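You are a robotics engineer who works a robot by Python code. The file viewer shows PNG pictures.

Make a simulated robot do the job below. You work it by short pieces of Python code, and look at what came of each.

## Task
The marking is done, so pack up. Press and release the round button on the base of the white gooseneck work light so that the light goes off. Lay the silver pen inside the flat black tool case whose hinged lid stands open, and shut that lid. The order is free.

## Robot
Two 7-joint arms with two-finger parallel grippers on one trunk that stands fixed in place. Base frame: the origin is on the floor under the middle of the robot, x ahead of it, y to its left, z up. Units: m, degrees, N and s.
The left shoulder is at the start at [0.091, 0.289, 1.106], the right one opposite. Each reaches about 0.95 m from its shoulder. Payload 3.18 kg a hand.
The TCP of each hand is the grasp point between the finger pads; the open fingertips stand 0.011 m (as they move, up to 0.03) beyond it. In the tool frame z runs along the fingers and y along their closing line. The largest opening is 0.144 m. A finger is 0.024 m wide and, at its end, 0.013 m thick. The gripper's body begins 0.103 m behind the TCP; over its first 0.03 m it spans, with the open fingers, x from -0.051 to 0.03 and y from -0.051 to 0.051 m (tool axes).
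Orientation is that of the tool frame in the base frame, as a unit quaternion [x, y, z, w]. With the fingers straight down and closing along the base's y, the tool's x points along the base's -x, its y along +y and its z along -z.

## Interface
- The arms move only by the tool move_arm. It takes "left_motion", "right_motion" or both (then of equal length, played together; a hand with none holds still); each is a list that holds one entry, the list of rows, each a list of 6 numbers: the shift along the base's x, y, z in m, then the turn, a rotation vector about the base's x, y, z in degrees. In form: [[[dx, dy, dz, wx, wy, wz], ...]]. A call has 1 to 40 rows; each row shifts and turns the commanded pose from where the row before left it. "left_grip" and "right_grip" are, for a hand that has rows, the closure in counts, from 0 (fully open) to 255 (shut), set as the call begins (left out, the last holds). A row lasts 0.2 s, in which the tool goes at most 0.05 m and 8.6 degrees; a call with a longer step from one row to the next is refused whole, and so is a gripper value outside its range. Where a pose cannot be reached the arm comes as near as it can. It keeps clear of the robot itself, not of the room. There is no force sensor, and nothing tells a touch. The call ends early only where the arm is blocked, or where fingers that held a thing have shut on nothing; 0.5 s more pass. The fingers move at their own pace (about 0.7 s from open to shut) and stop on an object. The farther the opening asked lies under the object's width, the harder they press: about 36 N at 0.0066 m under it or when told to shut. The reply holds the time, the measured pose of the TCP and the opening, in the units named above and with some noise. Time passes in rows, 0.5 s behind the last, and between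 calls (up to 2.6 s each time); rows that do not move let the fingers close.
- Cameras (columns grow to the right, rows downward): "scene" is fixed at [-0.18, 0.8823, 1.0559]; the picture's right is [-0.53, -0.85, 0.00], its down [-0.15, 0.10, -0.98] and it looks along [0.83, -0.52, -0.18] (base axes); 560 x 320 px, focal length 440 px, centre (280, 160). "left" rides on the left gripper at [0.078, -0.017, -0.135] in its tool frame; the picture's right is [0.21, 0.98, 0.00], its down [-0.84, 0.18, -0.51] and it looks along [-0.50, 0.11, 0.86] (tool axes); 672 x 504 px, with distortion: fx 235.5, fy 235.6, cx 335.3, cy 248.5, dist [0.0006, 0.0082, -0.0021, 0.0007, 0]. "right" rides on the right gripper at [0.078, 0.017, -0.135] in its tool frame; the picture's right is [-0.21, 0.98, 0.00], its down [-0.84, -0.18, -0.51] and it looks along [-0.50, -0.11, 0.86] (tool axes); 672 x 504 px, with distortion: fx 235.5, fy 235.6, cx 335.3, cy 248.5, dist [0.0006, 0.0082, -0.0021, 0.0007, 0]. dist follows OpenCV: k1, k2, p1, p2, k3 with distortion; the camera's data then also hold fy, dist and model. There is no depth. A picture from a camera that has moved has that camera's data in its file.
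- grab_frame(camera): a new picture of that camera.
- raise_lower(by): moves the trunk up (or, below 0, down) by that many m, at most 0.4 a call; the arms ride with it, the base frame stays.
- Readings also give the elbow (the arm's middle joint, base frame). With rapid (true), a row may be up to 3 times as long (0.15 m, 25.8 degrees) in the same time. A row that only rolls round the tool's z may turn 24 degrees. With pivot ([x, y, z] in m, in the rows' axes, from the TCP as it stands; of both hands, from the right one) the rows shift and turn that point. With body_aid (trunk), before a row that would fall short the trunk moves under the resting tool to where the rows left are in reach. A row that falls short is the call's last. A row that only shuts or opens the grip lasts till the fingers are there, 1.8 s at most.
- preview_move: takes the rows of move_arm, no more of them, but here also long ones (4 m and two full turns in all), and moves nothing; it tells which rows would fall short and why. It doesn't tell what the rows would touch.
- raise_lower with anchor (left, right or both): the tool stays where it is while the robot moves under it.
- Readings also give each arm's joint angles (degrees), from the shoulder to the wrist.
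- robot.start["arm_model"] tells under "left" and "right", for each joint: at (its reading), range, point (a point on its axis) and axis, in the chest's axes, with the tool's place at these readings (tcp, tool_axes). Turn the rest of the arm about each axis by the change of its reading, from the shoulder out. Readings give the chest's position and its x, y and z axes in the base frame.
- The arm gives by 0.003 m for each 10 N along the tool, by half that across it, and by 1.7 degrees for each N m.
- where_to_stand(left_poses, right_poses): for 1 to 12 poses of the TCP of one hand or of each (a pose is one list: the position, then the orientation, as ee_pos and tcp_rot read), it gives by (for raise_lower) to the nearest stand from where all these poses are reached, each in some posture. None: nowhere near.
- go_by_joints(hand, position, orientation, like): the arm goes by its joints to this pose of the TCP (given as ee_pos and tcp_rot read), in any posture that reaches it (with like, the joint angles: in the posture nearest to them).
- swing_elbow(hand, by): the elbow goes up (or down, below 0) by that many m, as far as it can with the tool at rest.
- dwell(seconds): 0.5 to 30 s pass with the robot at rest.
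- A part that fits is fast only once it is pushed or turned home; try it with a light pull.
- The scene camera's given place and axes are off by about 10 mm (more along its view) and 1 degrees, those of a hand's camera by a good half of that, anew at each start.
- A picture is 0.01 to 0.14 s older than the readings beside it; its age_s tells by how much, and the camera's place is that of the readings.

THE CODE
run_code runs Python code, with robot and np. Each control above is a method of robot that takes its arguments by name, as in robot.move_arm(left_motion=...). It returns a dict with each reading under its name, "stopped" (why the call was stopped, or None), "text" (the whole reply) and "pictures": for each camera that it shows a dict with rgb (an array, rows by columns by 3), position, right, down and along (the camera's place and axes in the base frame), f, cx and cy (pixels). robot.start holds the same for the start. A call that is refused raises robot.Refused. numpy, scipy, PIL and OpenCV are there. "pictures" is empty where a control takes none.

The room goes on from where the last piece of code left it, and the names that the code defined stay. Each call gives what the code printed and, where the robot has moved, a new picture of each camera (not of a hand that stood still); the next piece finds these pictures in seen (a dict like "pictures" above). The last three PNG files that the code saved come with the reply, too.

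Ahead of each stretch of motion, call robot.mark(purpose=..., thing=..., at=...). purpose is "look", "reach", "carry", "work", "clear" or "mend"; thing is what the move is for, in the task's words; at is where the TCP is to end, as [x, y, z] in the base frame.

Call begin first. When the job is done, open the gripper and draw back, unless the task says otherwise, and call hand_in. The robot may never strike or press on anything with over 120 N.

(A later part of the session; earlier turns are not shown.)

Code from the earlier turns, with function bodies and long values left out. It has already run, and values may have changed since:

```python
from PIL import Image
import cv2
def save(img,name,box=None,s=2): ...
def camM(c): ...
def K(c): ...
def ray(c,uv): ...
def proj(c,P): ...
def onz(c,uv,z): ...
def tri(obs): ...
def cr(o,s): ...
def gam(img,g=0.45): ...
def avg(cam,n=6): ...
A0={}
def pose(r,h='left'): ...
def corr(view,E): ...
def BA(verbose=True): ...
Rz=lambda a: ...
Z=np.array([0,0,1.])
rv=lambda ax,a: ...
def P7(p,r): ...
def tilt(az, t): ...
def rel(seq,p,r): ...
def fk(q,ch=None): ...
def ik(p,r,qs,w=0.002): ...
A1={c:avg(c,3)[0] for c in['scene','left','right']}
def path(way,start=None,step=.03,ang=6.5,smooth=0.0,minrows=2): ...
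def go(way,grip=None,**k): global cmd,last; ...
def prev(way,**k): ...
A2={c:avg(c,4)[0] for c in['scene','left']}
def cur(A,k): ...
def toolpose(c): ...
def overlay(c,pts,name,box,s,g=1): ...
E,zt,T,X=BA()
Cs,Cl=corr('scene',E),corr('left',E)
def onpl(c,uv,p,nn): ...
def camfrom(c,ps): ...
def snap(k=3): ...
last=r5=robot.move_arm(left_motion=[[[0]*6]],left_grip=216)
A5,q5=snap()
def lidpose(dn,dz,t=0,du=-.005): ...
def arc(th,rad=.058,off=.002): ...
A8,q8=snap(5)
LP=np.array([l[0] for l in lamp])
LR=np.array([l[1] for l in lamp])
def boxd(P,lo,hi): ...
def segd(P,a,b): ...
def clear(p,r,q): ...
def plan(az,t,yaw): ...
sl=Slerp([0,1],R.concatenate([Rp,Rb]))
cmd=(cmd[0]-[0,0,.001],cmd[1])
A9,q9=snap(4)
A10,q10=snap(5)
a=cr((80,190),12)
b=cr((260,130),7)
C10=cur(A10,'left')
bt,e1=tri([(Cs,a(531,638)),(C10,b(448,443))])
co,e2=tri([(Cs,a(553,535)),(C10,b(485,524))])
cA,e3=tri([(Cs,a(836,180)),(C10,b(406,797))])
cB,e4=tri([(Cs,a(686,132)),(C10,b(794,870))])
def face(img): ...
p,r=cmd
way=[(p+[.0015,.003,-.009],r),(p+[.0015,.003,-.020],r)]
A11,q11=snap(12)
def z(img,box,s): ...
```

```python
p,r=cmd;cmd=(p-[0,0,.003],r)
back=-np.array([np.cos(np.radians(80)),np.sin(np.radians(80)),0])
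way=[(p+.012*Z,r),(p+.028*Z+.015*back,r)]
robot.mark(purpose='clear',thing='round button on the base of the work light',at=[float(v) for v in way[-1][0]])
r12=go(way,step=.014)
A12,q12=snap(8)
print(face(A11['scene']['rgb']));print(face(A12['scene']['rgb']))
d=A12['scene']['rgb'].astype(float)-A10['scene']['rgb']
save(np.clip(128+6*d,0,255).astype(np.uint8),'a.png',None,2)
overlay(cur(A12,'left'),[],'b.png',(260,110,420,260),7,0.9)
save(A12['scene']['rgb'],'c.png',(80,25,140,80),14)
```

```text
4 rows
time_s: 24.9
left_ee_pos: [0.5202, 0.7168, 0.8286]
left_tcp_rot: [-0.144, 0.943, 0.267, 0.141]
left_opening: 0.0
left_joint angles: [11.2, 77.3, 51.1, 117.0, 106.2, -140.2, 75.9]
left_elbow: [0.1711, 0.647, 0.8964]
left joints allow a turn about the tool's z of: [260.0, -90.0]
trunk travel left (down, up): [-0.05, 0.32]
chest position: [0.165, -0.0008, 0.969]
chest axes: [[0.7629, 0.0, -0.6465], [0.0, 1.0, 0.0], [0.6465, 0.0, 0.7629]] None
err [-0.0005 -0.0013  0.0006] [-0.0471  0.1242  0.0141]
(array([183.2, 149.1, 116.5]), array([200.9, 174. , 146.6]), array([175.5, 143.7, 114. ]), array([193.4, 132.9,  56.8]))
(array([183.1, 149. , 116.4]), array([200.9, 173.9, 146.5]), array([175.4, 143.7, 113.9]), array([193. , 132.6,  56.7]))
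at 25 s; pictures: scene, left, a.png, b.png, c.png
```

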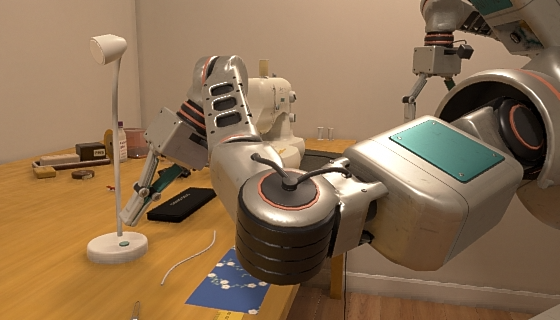

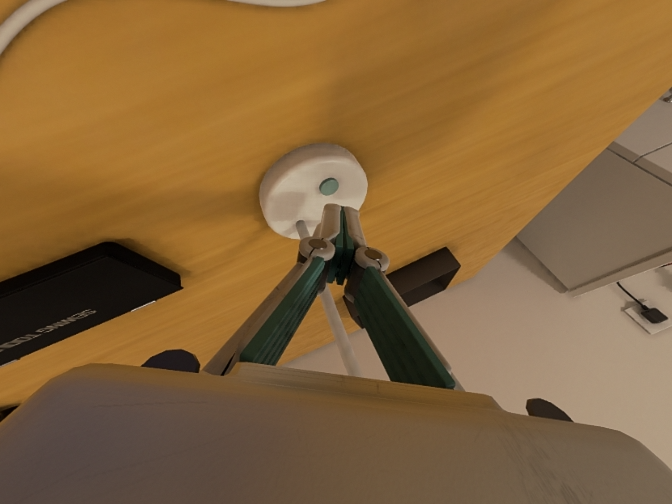

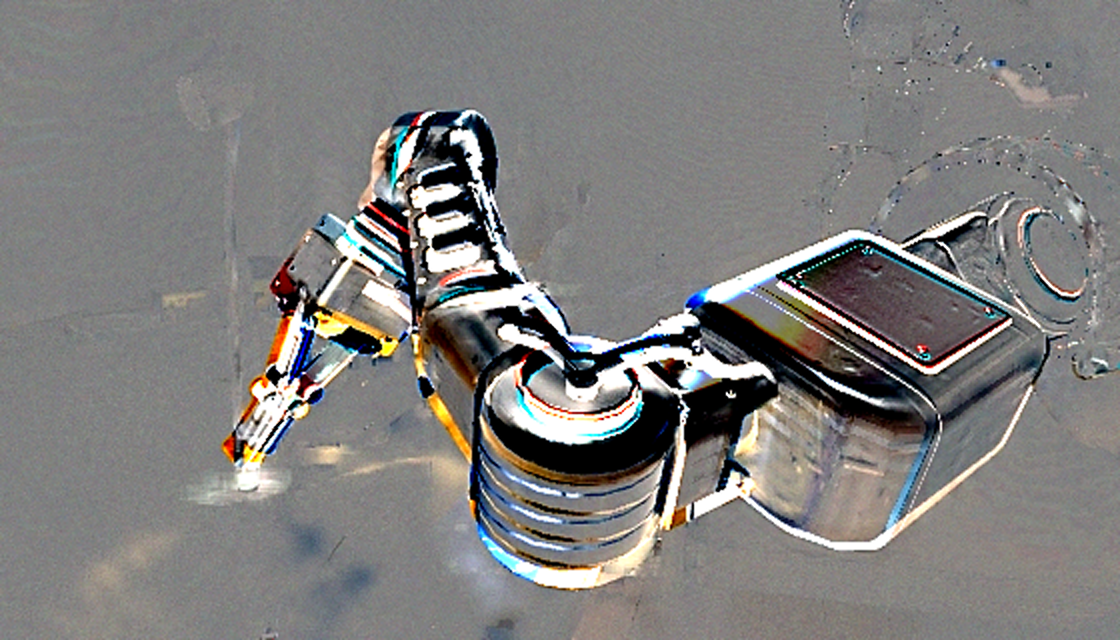

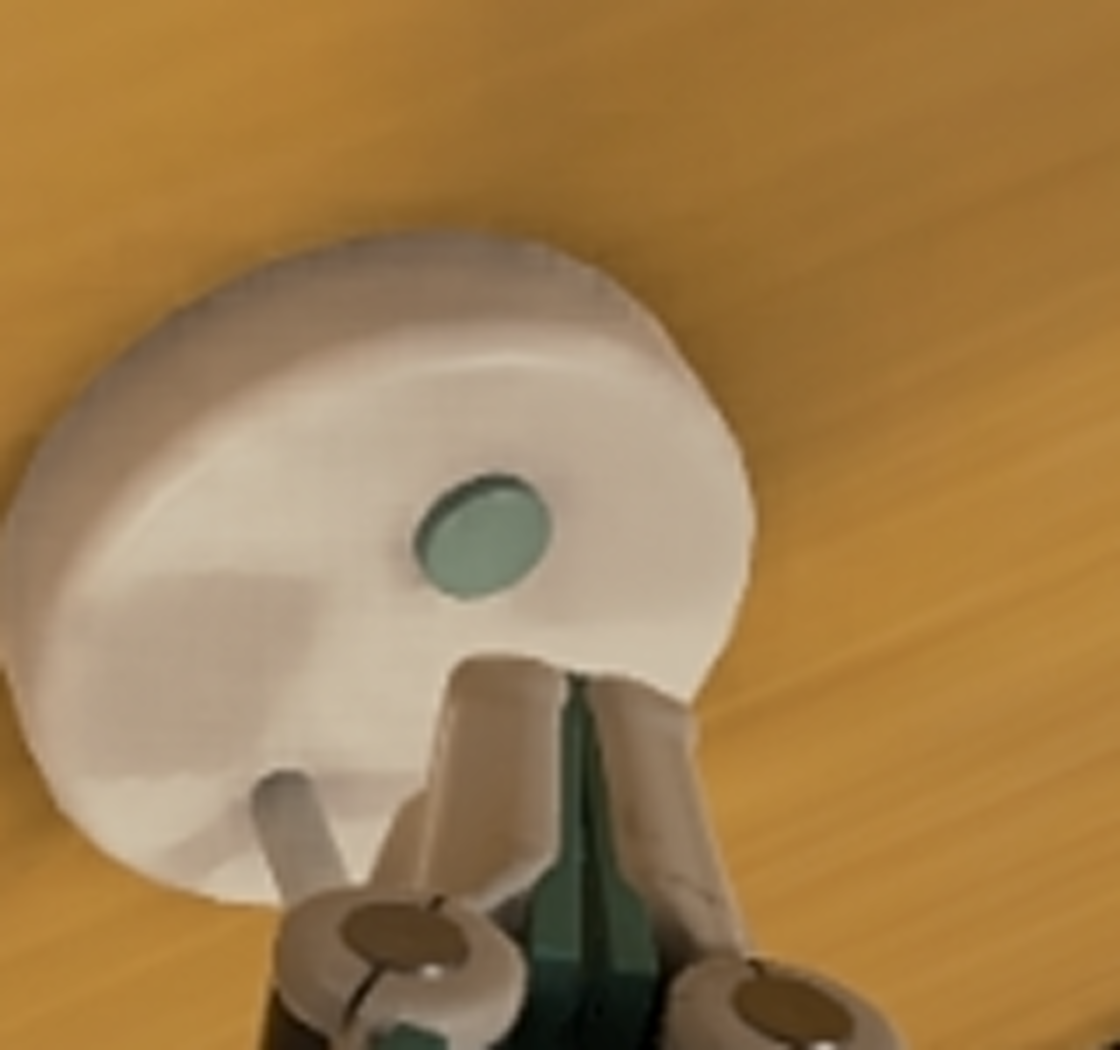

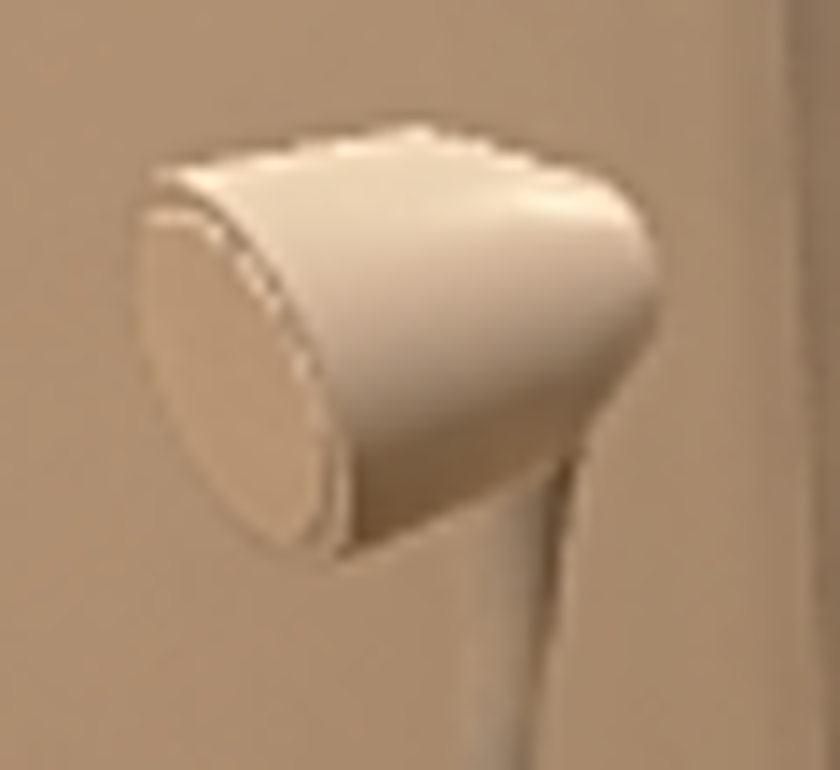

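```python
xs=np.arange(-.2,1.2,.004);ys=np.arange(.3,1.9,.004)
G=np.stack(np.meshgrid(xs,ys,indexing='ij'),-1).reshape(-1,2);G=np.c_[G,np.full(len(G),zt)]
def top(c):
    q=(G-c['position'])@camM(c);uv=proj(c,G);bad=(q[:,2]<.02)|(np.hypot(q[:,0],q[:,1])>2.2*q[:,2]);uv[bad]=-10
    m=uv.reshape(len(xs),len(ys),2).astype(np.float32)
    return cv2.remap(c['rgb'],m[...,0],m[...,1],cv2.INTER_LINEAR)[::-1,::-1]
t0,t9,t10,t11,t12=[top(cur(A,'left')) for A in(A0,A9,A10,A11,A12)]
rat=lambda a,b:np.clip(128+400*np.log((cv2.GaussianBlur(a,(0,0),1.5)+2.)/(cv2.GaussianBlur(b,(0,0),1.5)+2.)),0,255).astype(np.uint8)
Image.fromarray(np.vstack([np.hstack([t0,t9,t10,t12]),np.hstack([top(cur(A12,'scene')),rat(t10,t9),rat(t11,t10),rat(t12,t10)])])).save('a.png')
Image.fromarray(np.hstack([A10['left']['rgb'],A12['left']['rgb']])).save('b.png')
AR=avg('right',4)[0];Image.fromarray(np.hstack([A1['right']['rgb'],AR['rgb']])).save('c.png')
for nm,A in dict(A0=A0,A1=A1,A2=A2,A5=A5,A8=A8,A9=A9,A10=A10,A11=A11,A12=A12).items(): print(nm,face(A['scene']['rgb']))
```

```text
A0 (array([182.7, 148.5, 115.3]), array([200.8, 173.5, 146.3]), array([175.7, 143.7, 113.8]), array([195. , 133.8,  57.1]))
A1 (array([182.4, 148.3, 115.5]), array([199.3, 172.4, 145.3]), array([175.3, 143.5, 113.6]), array([194.1, 133.3,  56.9]))
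A2 (array([182.5, 148.5, 115.6]), array([199.8, 172.9, 145.6]), array([175.3, 143.5, 113.5]), array([194.1, 133.3,  56.9]))
A5 (array([181.9, 147.9, 115.5]), array([200.6, 173.5, 146.2]), array([175.4, 143.6, 113.7]), array([188.2, 129.3,  55.2]))
A8 (array([181.6, 148.1, 115.5]), array([200.6, 173.4, 146. ]), array([175.5, 143.6, 113.8]), array([188.6, 129.7,  55.3]))
A9 (array([182.5, 148.3, 115.6]), array([200. , 173.2, 145.9]), array([175.6, 143.7, 113.8]), array([193.6, 133. ,  56.8]))
A10 (array([181.9, 148.1, 115.5]), array([200.1, 173.5, 146.1]), array([175.8, 143.8, 113.9]), array([192.5, 132.2,  56.4]))
A11 (array([183.2, 149.1, 116.5]), array([200.9, 174. , 146.6]), array([175.5, 143.7, 114. ]), array([193.4, 132.9,  56.8]))
A12 (array([183.1, 149. , 116.4]), array([200.9, 173.9, 146.5]), array([175.4, 143.7, 113.9]), array([193. , 132.6,  56.7]))
at 25 s; pictures: a.png, b.png, c.png
```

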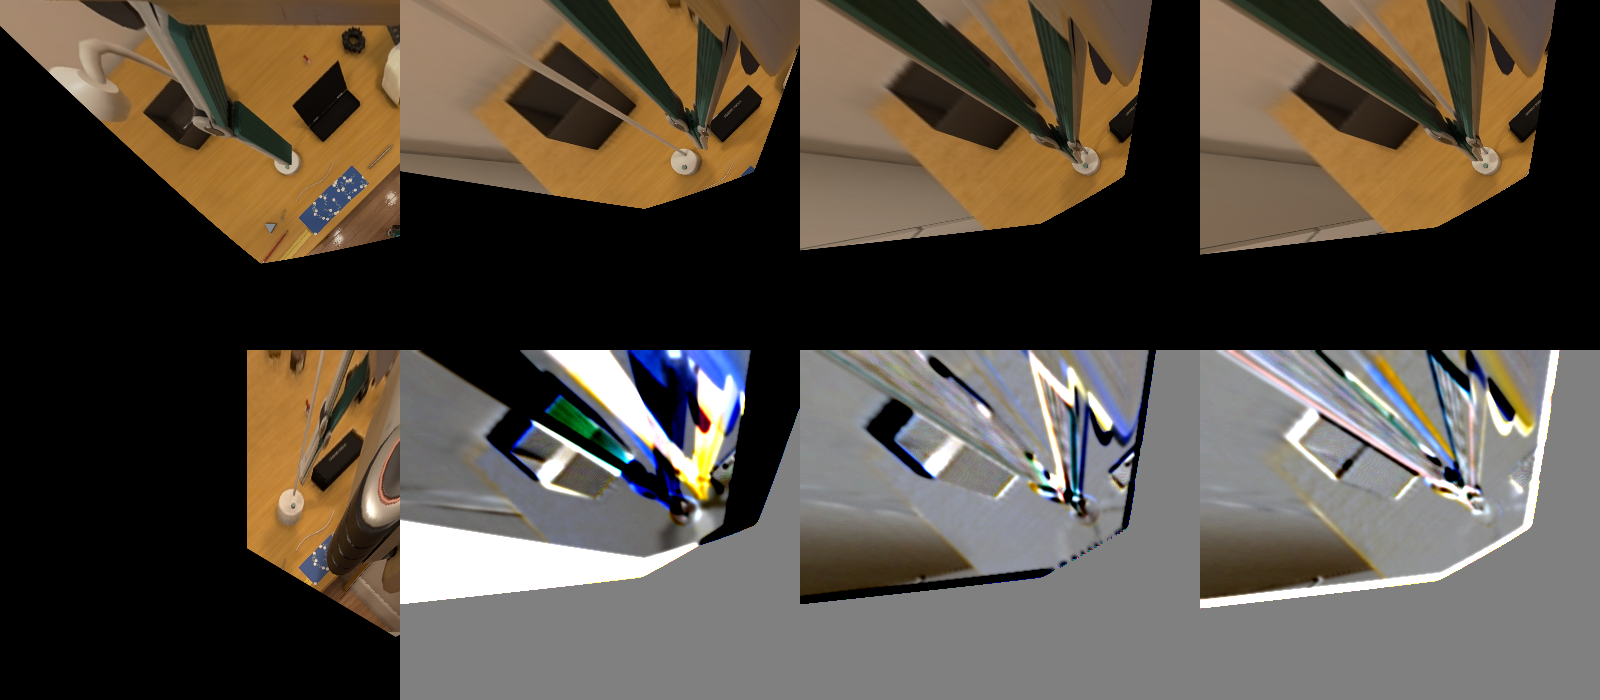

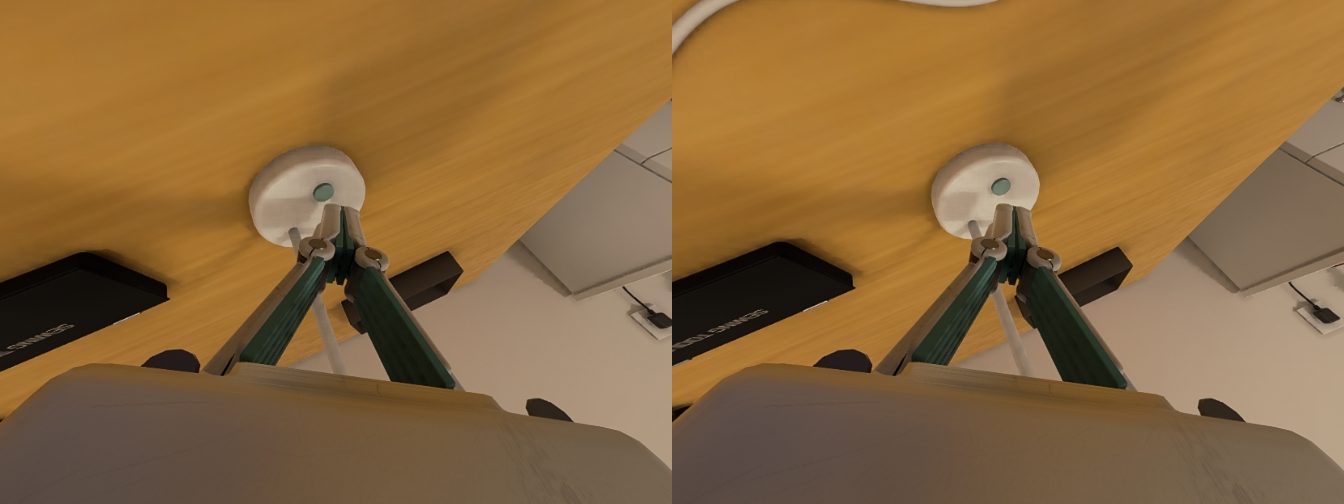

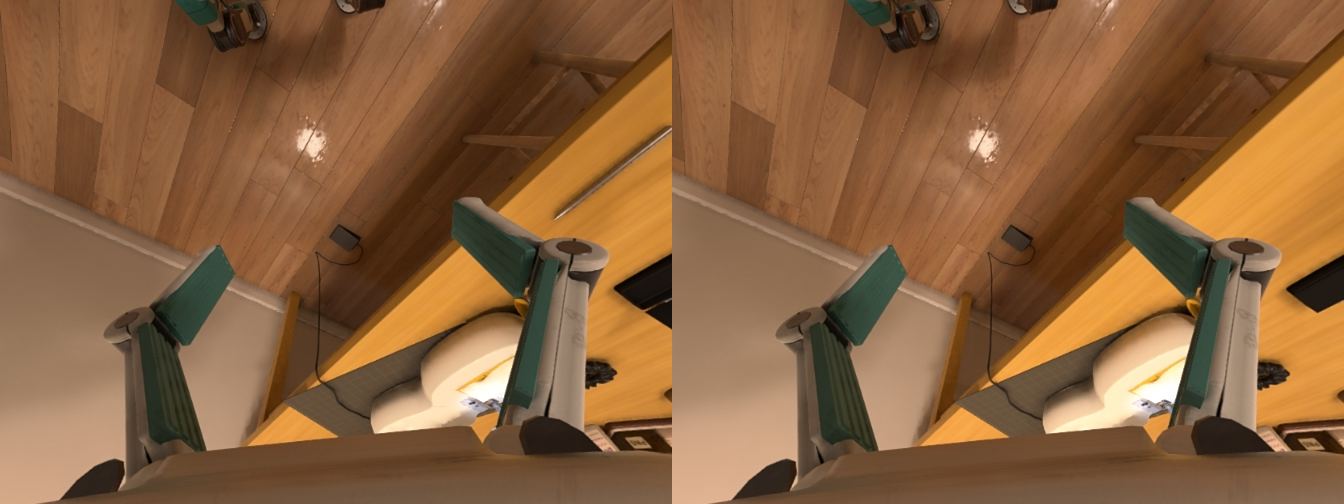

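```python
C10=cur(A10,'left')
for nm,uv in[('cabinet',(640,205)),('cabinet',(610,185)),('cabinet',(655,235)),('cabinet edge',(560,245)),('wall',(520,320)),('wall',(590,360))]:
    o,d=ray(C10,uv);P=o+1.3*d;out=[]
    for A in(A10,A11,A12):
        c=cur(A,'left');x,y=proj(c,P)[0].round().astype(int);out.append(c['rgb'][y-6:y+7,x-6:x+7].reshape(-1,3).mean(0).round(0))
    print(nm,np.degrees(np.arctan2(d[1],d[0])).round(0),out)
p,r=cmd
Re=sl(.55)
way1=[([.535,.655,.858],sl(.92)),([.555,.60,.875],sl(.75))];way2=[([.575,.52,.90],Re)]
q=np.array(last['left_joint angles'])
for p_,r_2 in path(way1+way2,smooth=.5)[1]:
    q,e=ik(p_,r_2,q,w=.01);P=r_2.inv().apply(LP-p_)
    print(p_,q.round(0),fk(q)[2][3],clear(p_,r_2,q).min().round(3),'open',(boxd(P,np.array([-.014,-.098,-.11]),np.array([.014,.098,.03]))-LR).min().round(3))
prev(way1+way2,smooth=.5)
```

```text
cabinet 97.0 [array([147., 127., 108.]), array([124., 104.,  83.]), array([126., 105.,  84.])]
cabinet 97.0 [array([139., 121., 102.]), array([118.,  99.,  79.]), array([120., 100.,  80.])]
cabinet 95.0 [array([149., 129., 109.]), array([128., 107.,  86.]), array([129., 108.,  86.])]
cabinet edge 87.0 [array([127., 109.,  89.]), array([123., 105.,  84.]), array([125., 106.,  85.])]
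wall 74.0 [array([162., 137., 113.]), array([168., 142., 118.]), array([169., 143., 119.])]
wall 78.0 [array([171., 147., 123.]), array([178., 154., 129.]), array([179., 155., 130.])]
[0.5231 0.7048 0.8343] [  11.   79.   51.  118.  109. -141.   78.] [0.1751 0.6498 0.9072] 0.025 open 0.023
[0.5288 0.6809 0.8457] [  10.   82.   52.  119.  115. -143.   81.] [0.184  0.6517 0.9244] 0.028 open 0.025
[0.5351 0.6568 0.8564] [  10.   85.   53.  120.  120. -144.   84.] [0.1942 0.6526 0.9425] 0.042 open 0.025
[0.5432 0.6325 0.8649] [  10.   89.   53.  120.  124. -143.   83.] [0.2051 0.6522 0.9611] 0.064 open 0.016
[0.5519 0.6079 0.8726] [  10.   92.   53.  119.  128. -140.   80.] [0.2165 0.6505 0.9806] 0.089 open 0.019
[0.5592 0.583  0.8803] [   9.   96.   54.  119.  132. -138.   77.] [0.2281 0.6473 0.9999] 0.099 open 0.043
[0.5656 0.5578 0.8882] [   9.   99.   54.  118.  135. -136.   75.] [0.2399 0.6428 1.0186] 0.101 open 0.067
[0.5719 0.5326 0.8961] [   8.  103.   55.  117.  138. -133.   73.] [0.2522 0.6368 1.0367] 0.104 open 0.092
[0.575 0.52  0.9  ] [   8.  105.   56.  116.  139. -132.   71.] [0.2587 0.6333 1.0454] 0.105 open 0.106
every row is in reach
at 25 s; pictures: scene
```

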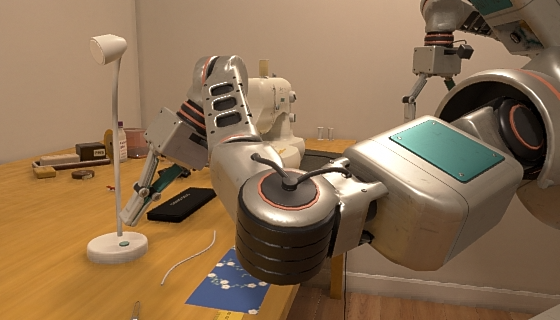

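```python
way=[([.517,.655,.857],sl(.9)),([.535,.55,.895],sl(.6))]
q=np.array(last['left_joint angles']);m=[]
for p_,r_2 in path(way,smooth=.5)[1]:
    q,e=ik(p_,r_2,q,w=.01);P=r_2.inv().apply(LP-p_)
    m.append([clear(p_,r_2,q).min(),(boxd(P,np.array([-.014,-.098,-.11]),np.array([.014,.098,.03]))-LR).min(),q[5]])
m=np.array(m);print(m)
t=robot.preview_move(left_motion=[path(way,smooth=.5)[0]])['text'];print(t)
if m[:,:2].min()>.02 and t.startswith('every'):
    robot.mark(purpose='clear',thing='white gooseneck work light',at=[.535,.55,.895])
    r13=go(way,grip=0,smooth=.5)
    A13,q13=snap(6)
    Image.fromarray(np.hstack([z(A0['scene']['rgb'],(70,20,240,300),4),z(A13['scene']['rgb'],(70,20,240,300),4)])).save('a.png')
    overlay(cur(A13,'left'),[],'b.png',(0,0,672,420),2,0.6)
```

```text
[[   0.0278    0.026  -141.8225]
 [   0.0367    0.0347 -145.4429]
 [   0.0506    0.0398 -148.5122]
 [   0.0691    0.0372 -149.8121]
 [   0.091     0.0329 -149.628 ]
 [   0.1078    0.045  -148.4455]
 [   0.1102    0.0666 -146.4951]
 [   0.111     0.0782 -145.3353]]
every row is in reach
8 rows
time_s: 27.0
left_ee_pos: [0.5349, 0.5493, 0.8958]
left_tcp_rot: [0.076, 0.979, 0.165, 0.091]
left_opening: 0.1436
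left_joint angles: [9.2, 95.3, 59.2, 122.2, 144.7, -145.3, 80.5]
left_elbow: [0.2238, 0.6501, 1.0008]
left joints allow a turn about the tool's z of: [260.0, -90.0]
trunk travel left (down, up): [-0.05, 0.32]
chest position: [0.1649, -0.0007, 0.969]
chest axes: [[0.763, -0.0001, -0.6464], [0.0001, 1.0, -0.0001], [0.6464, 0.0, 0.763]] None
err [-0.0001 -0.0007  0.0008] [ 0.0043 -0.1011 -0.3246]
at 27 s; pictures: scene, left, a.png, b.png
```

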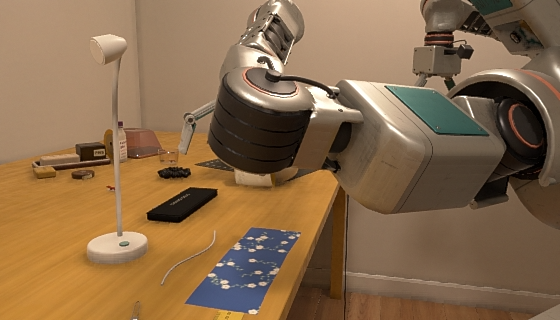

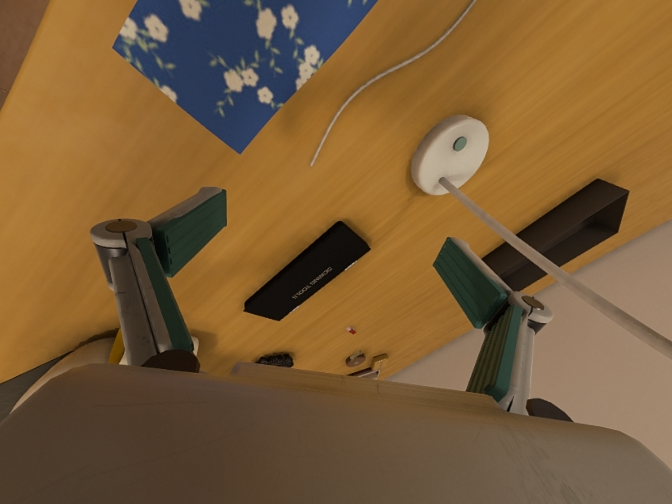

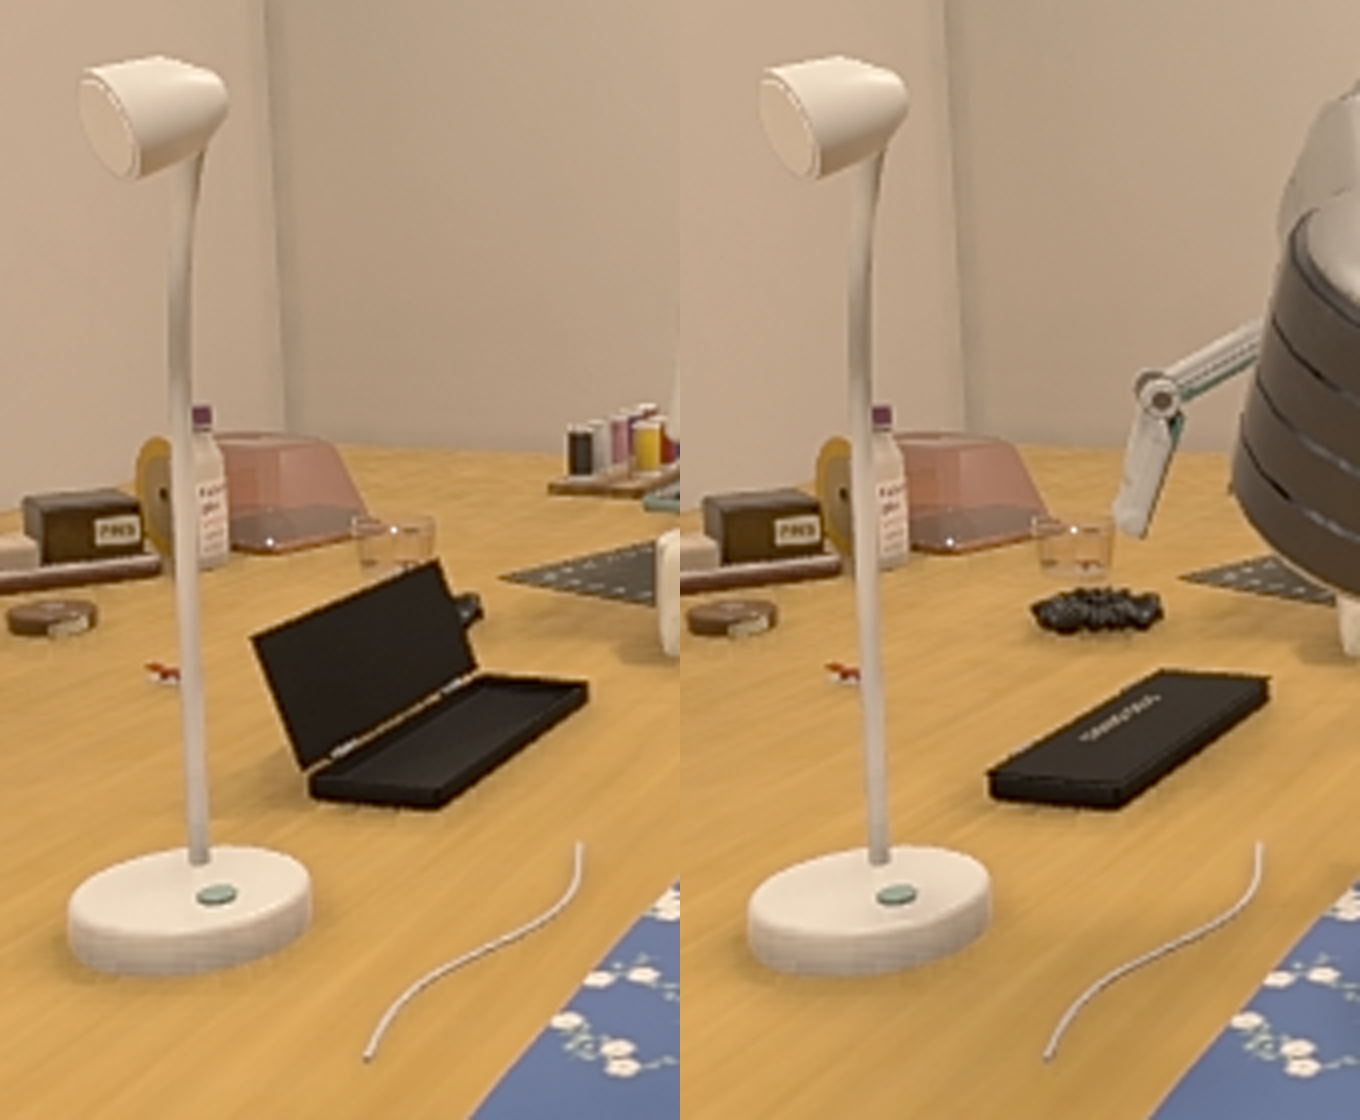

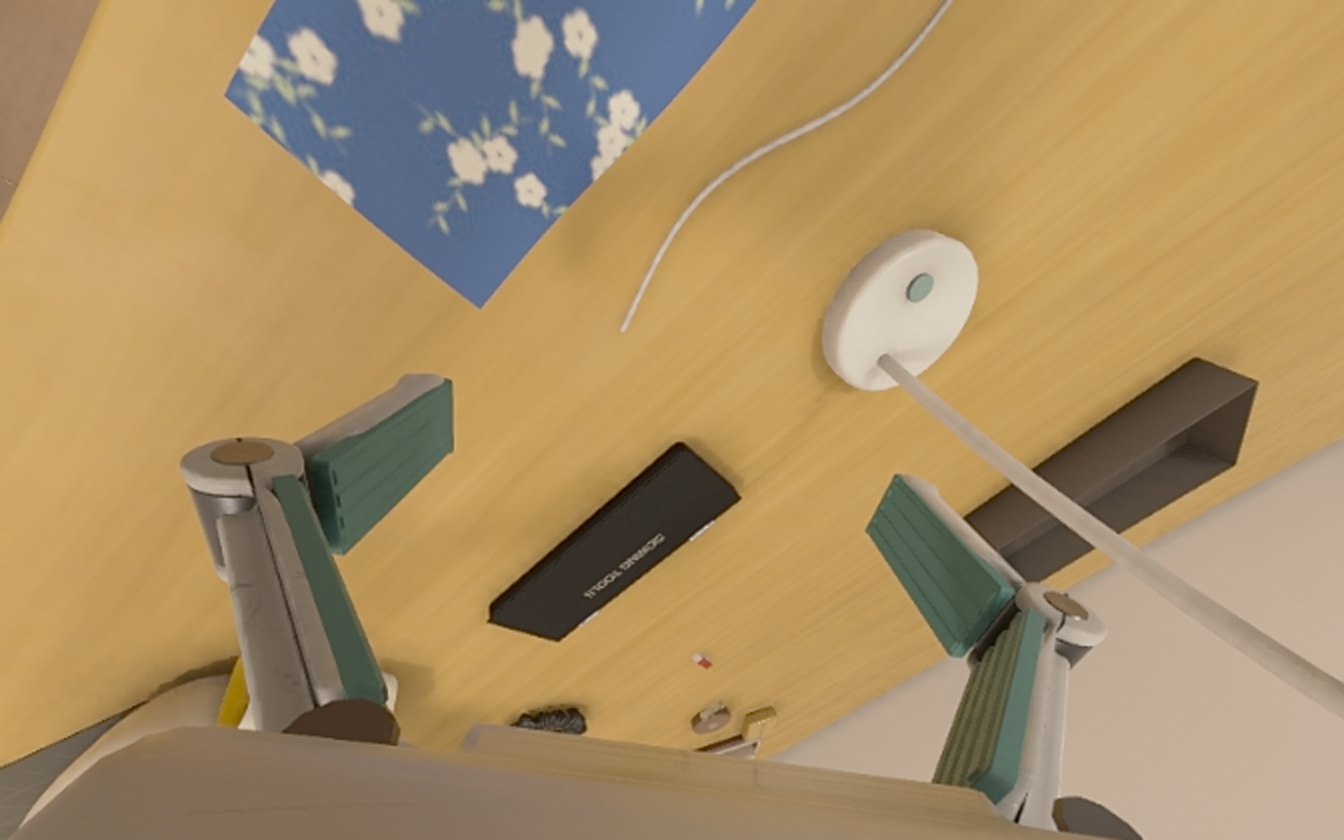

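Request:
hand_in()

```text
Handed in.
```

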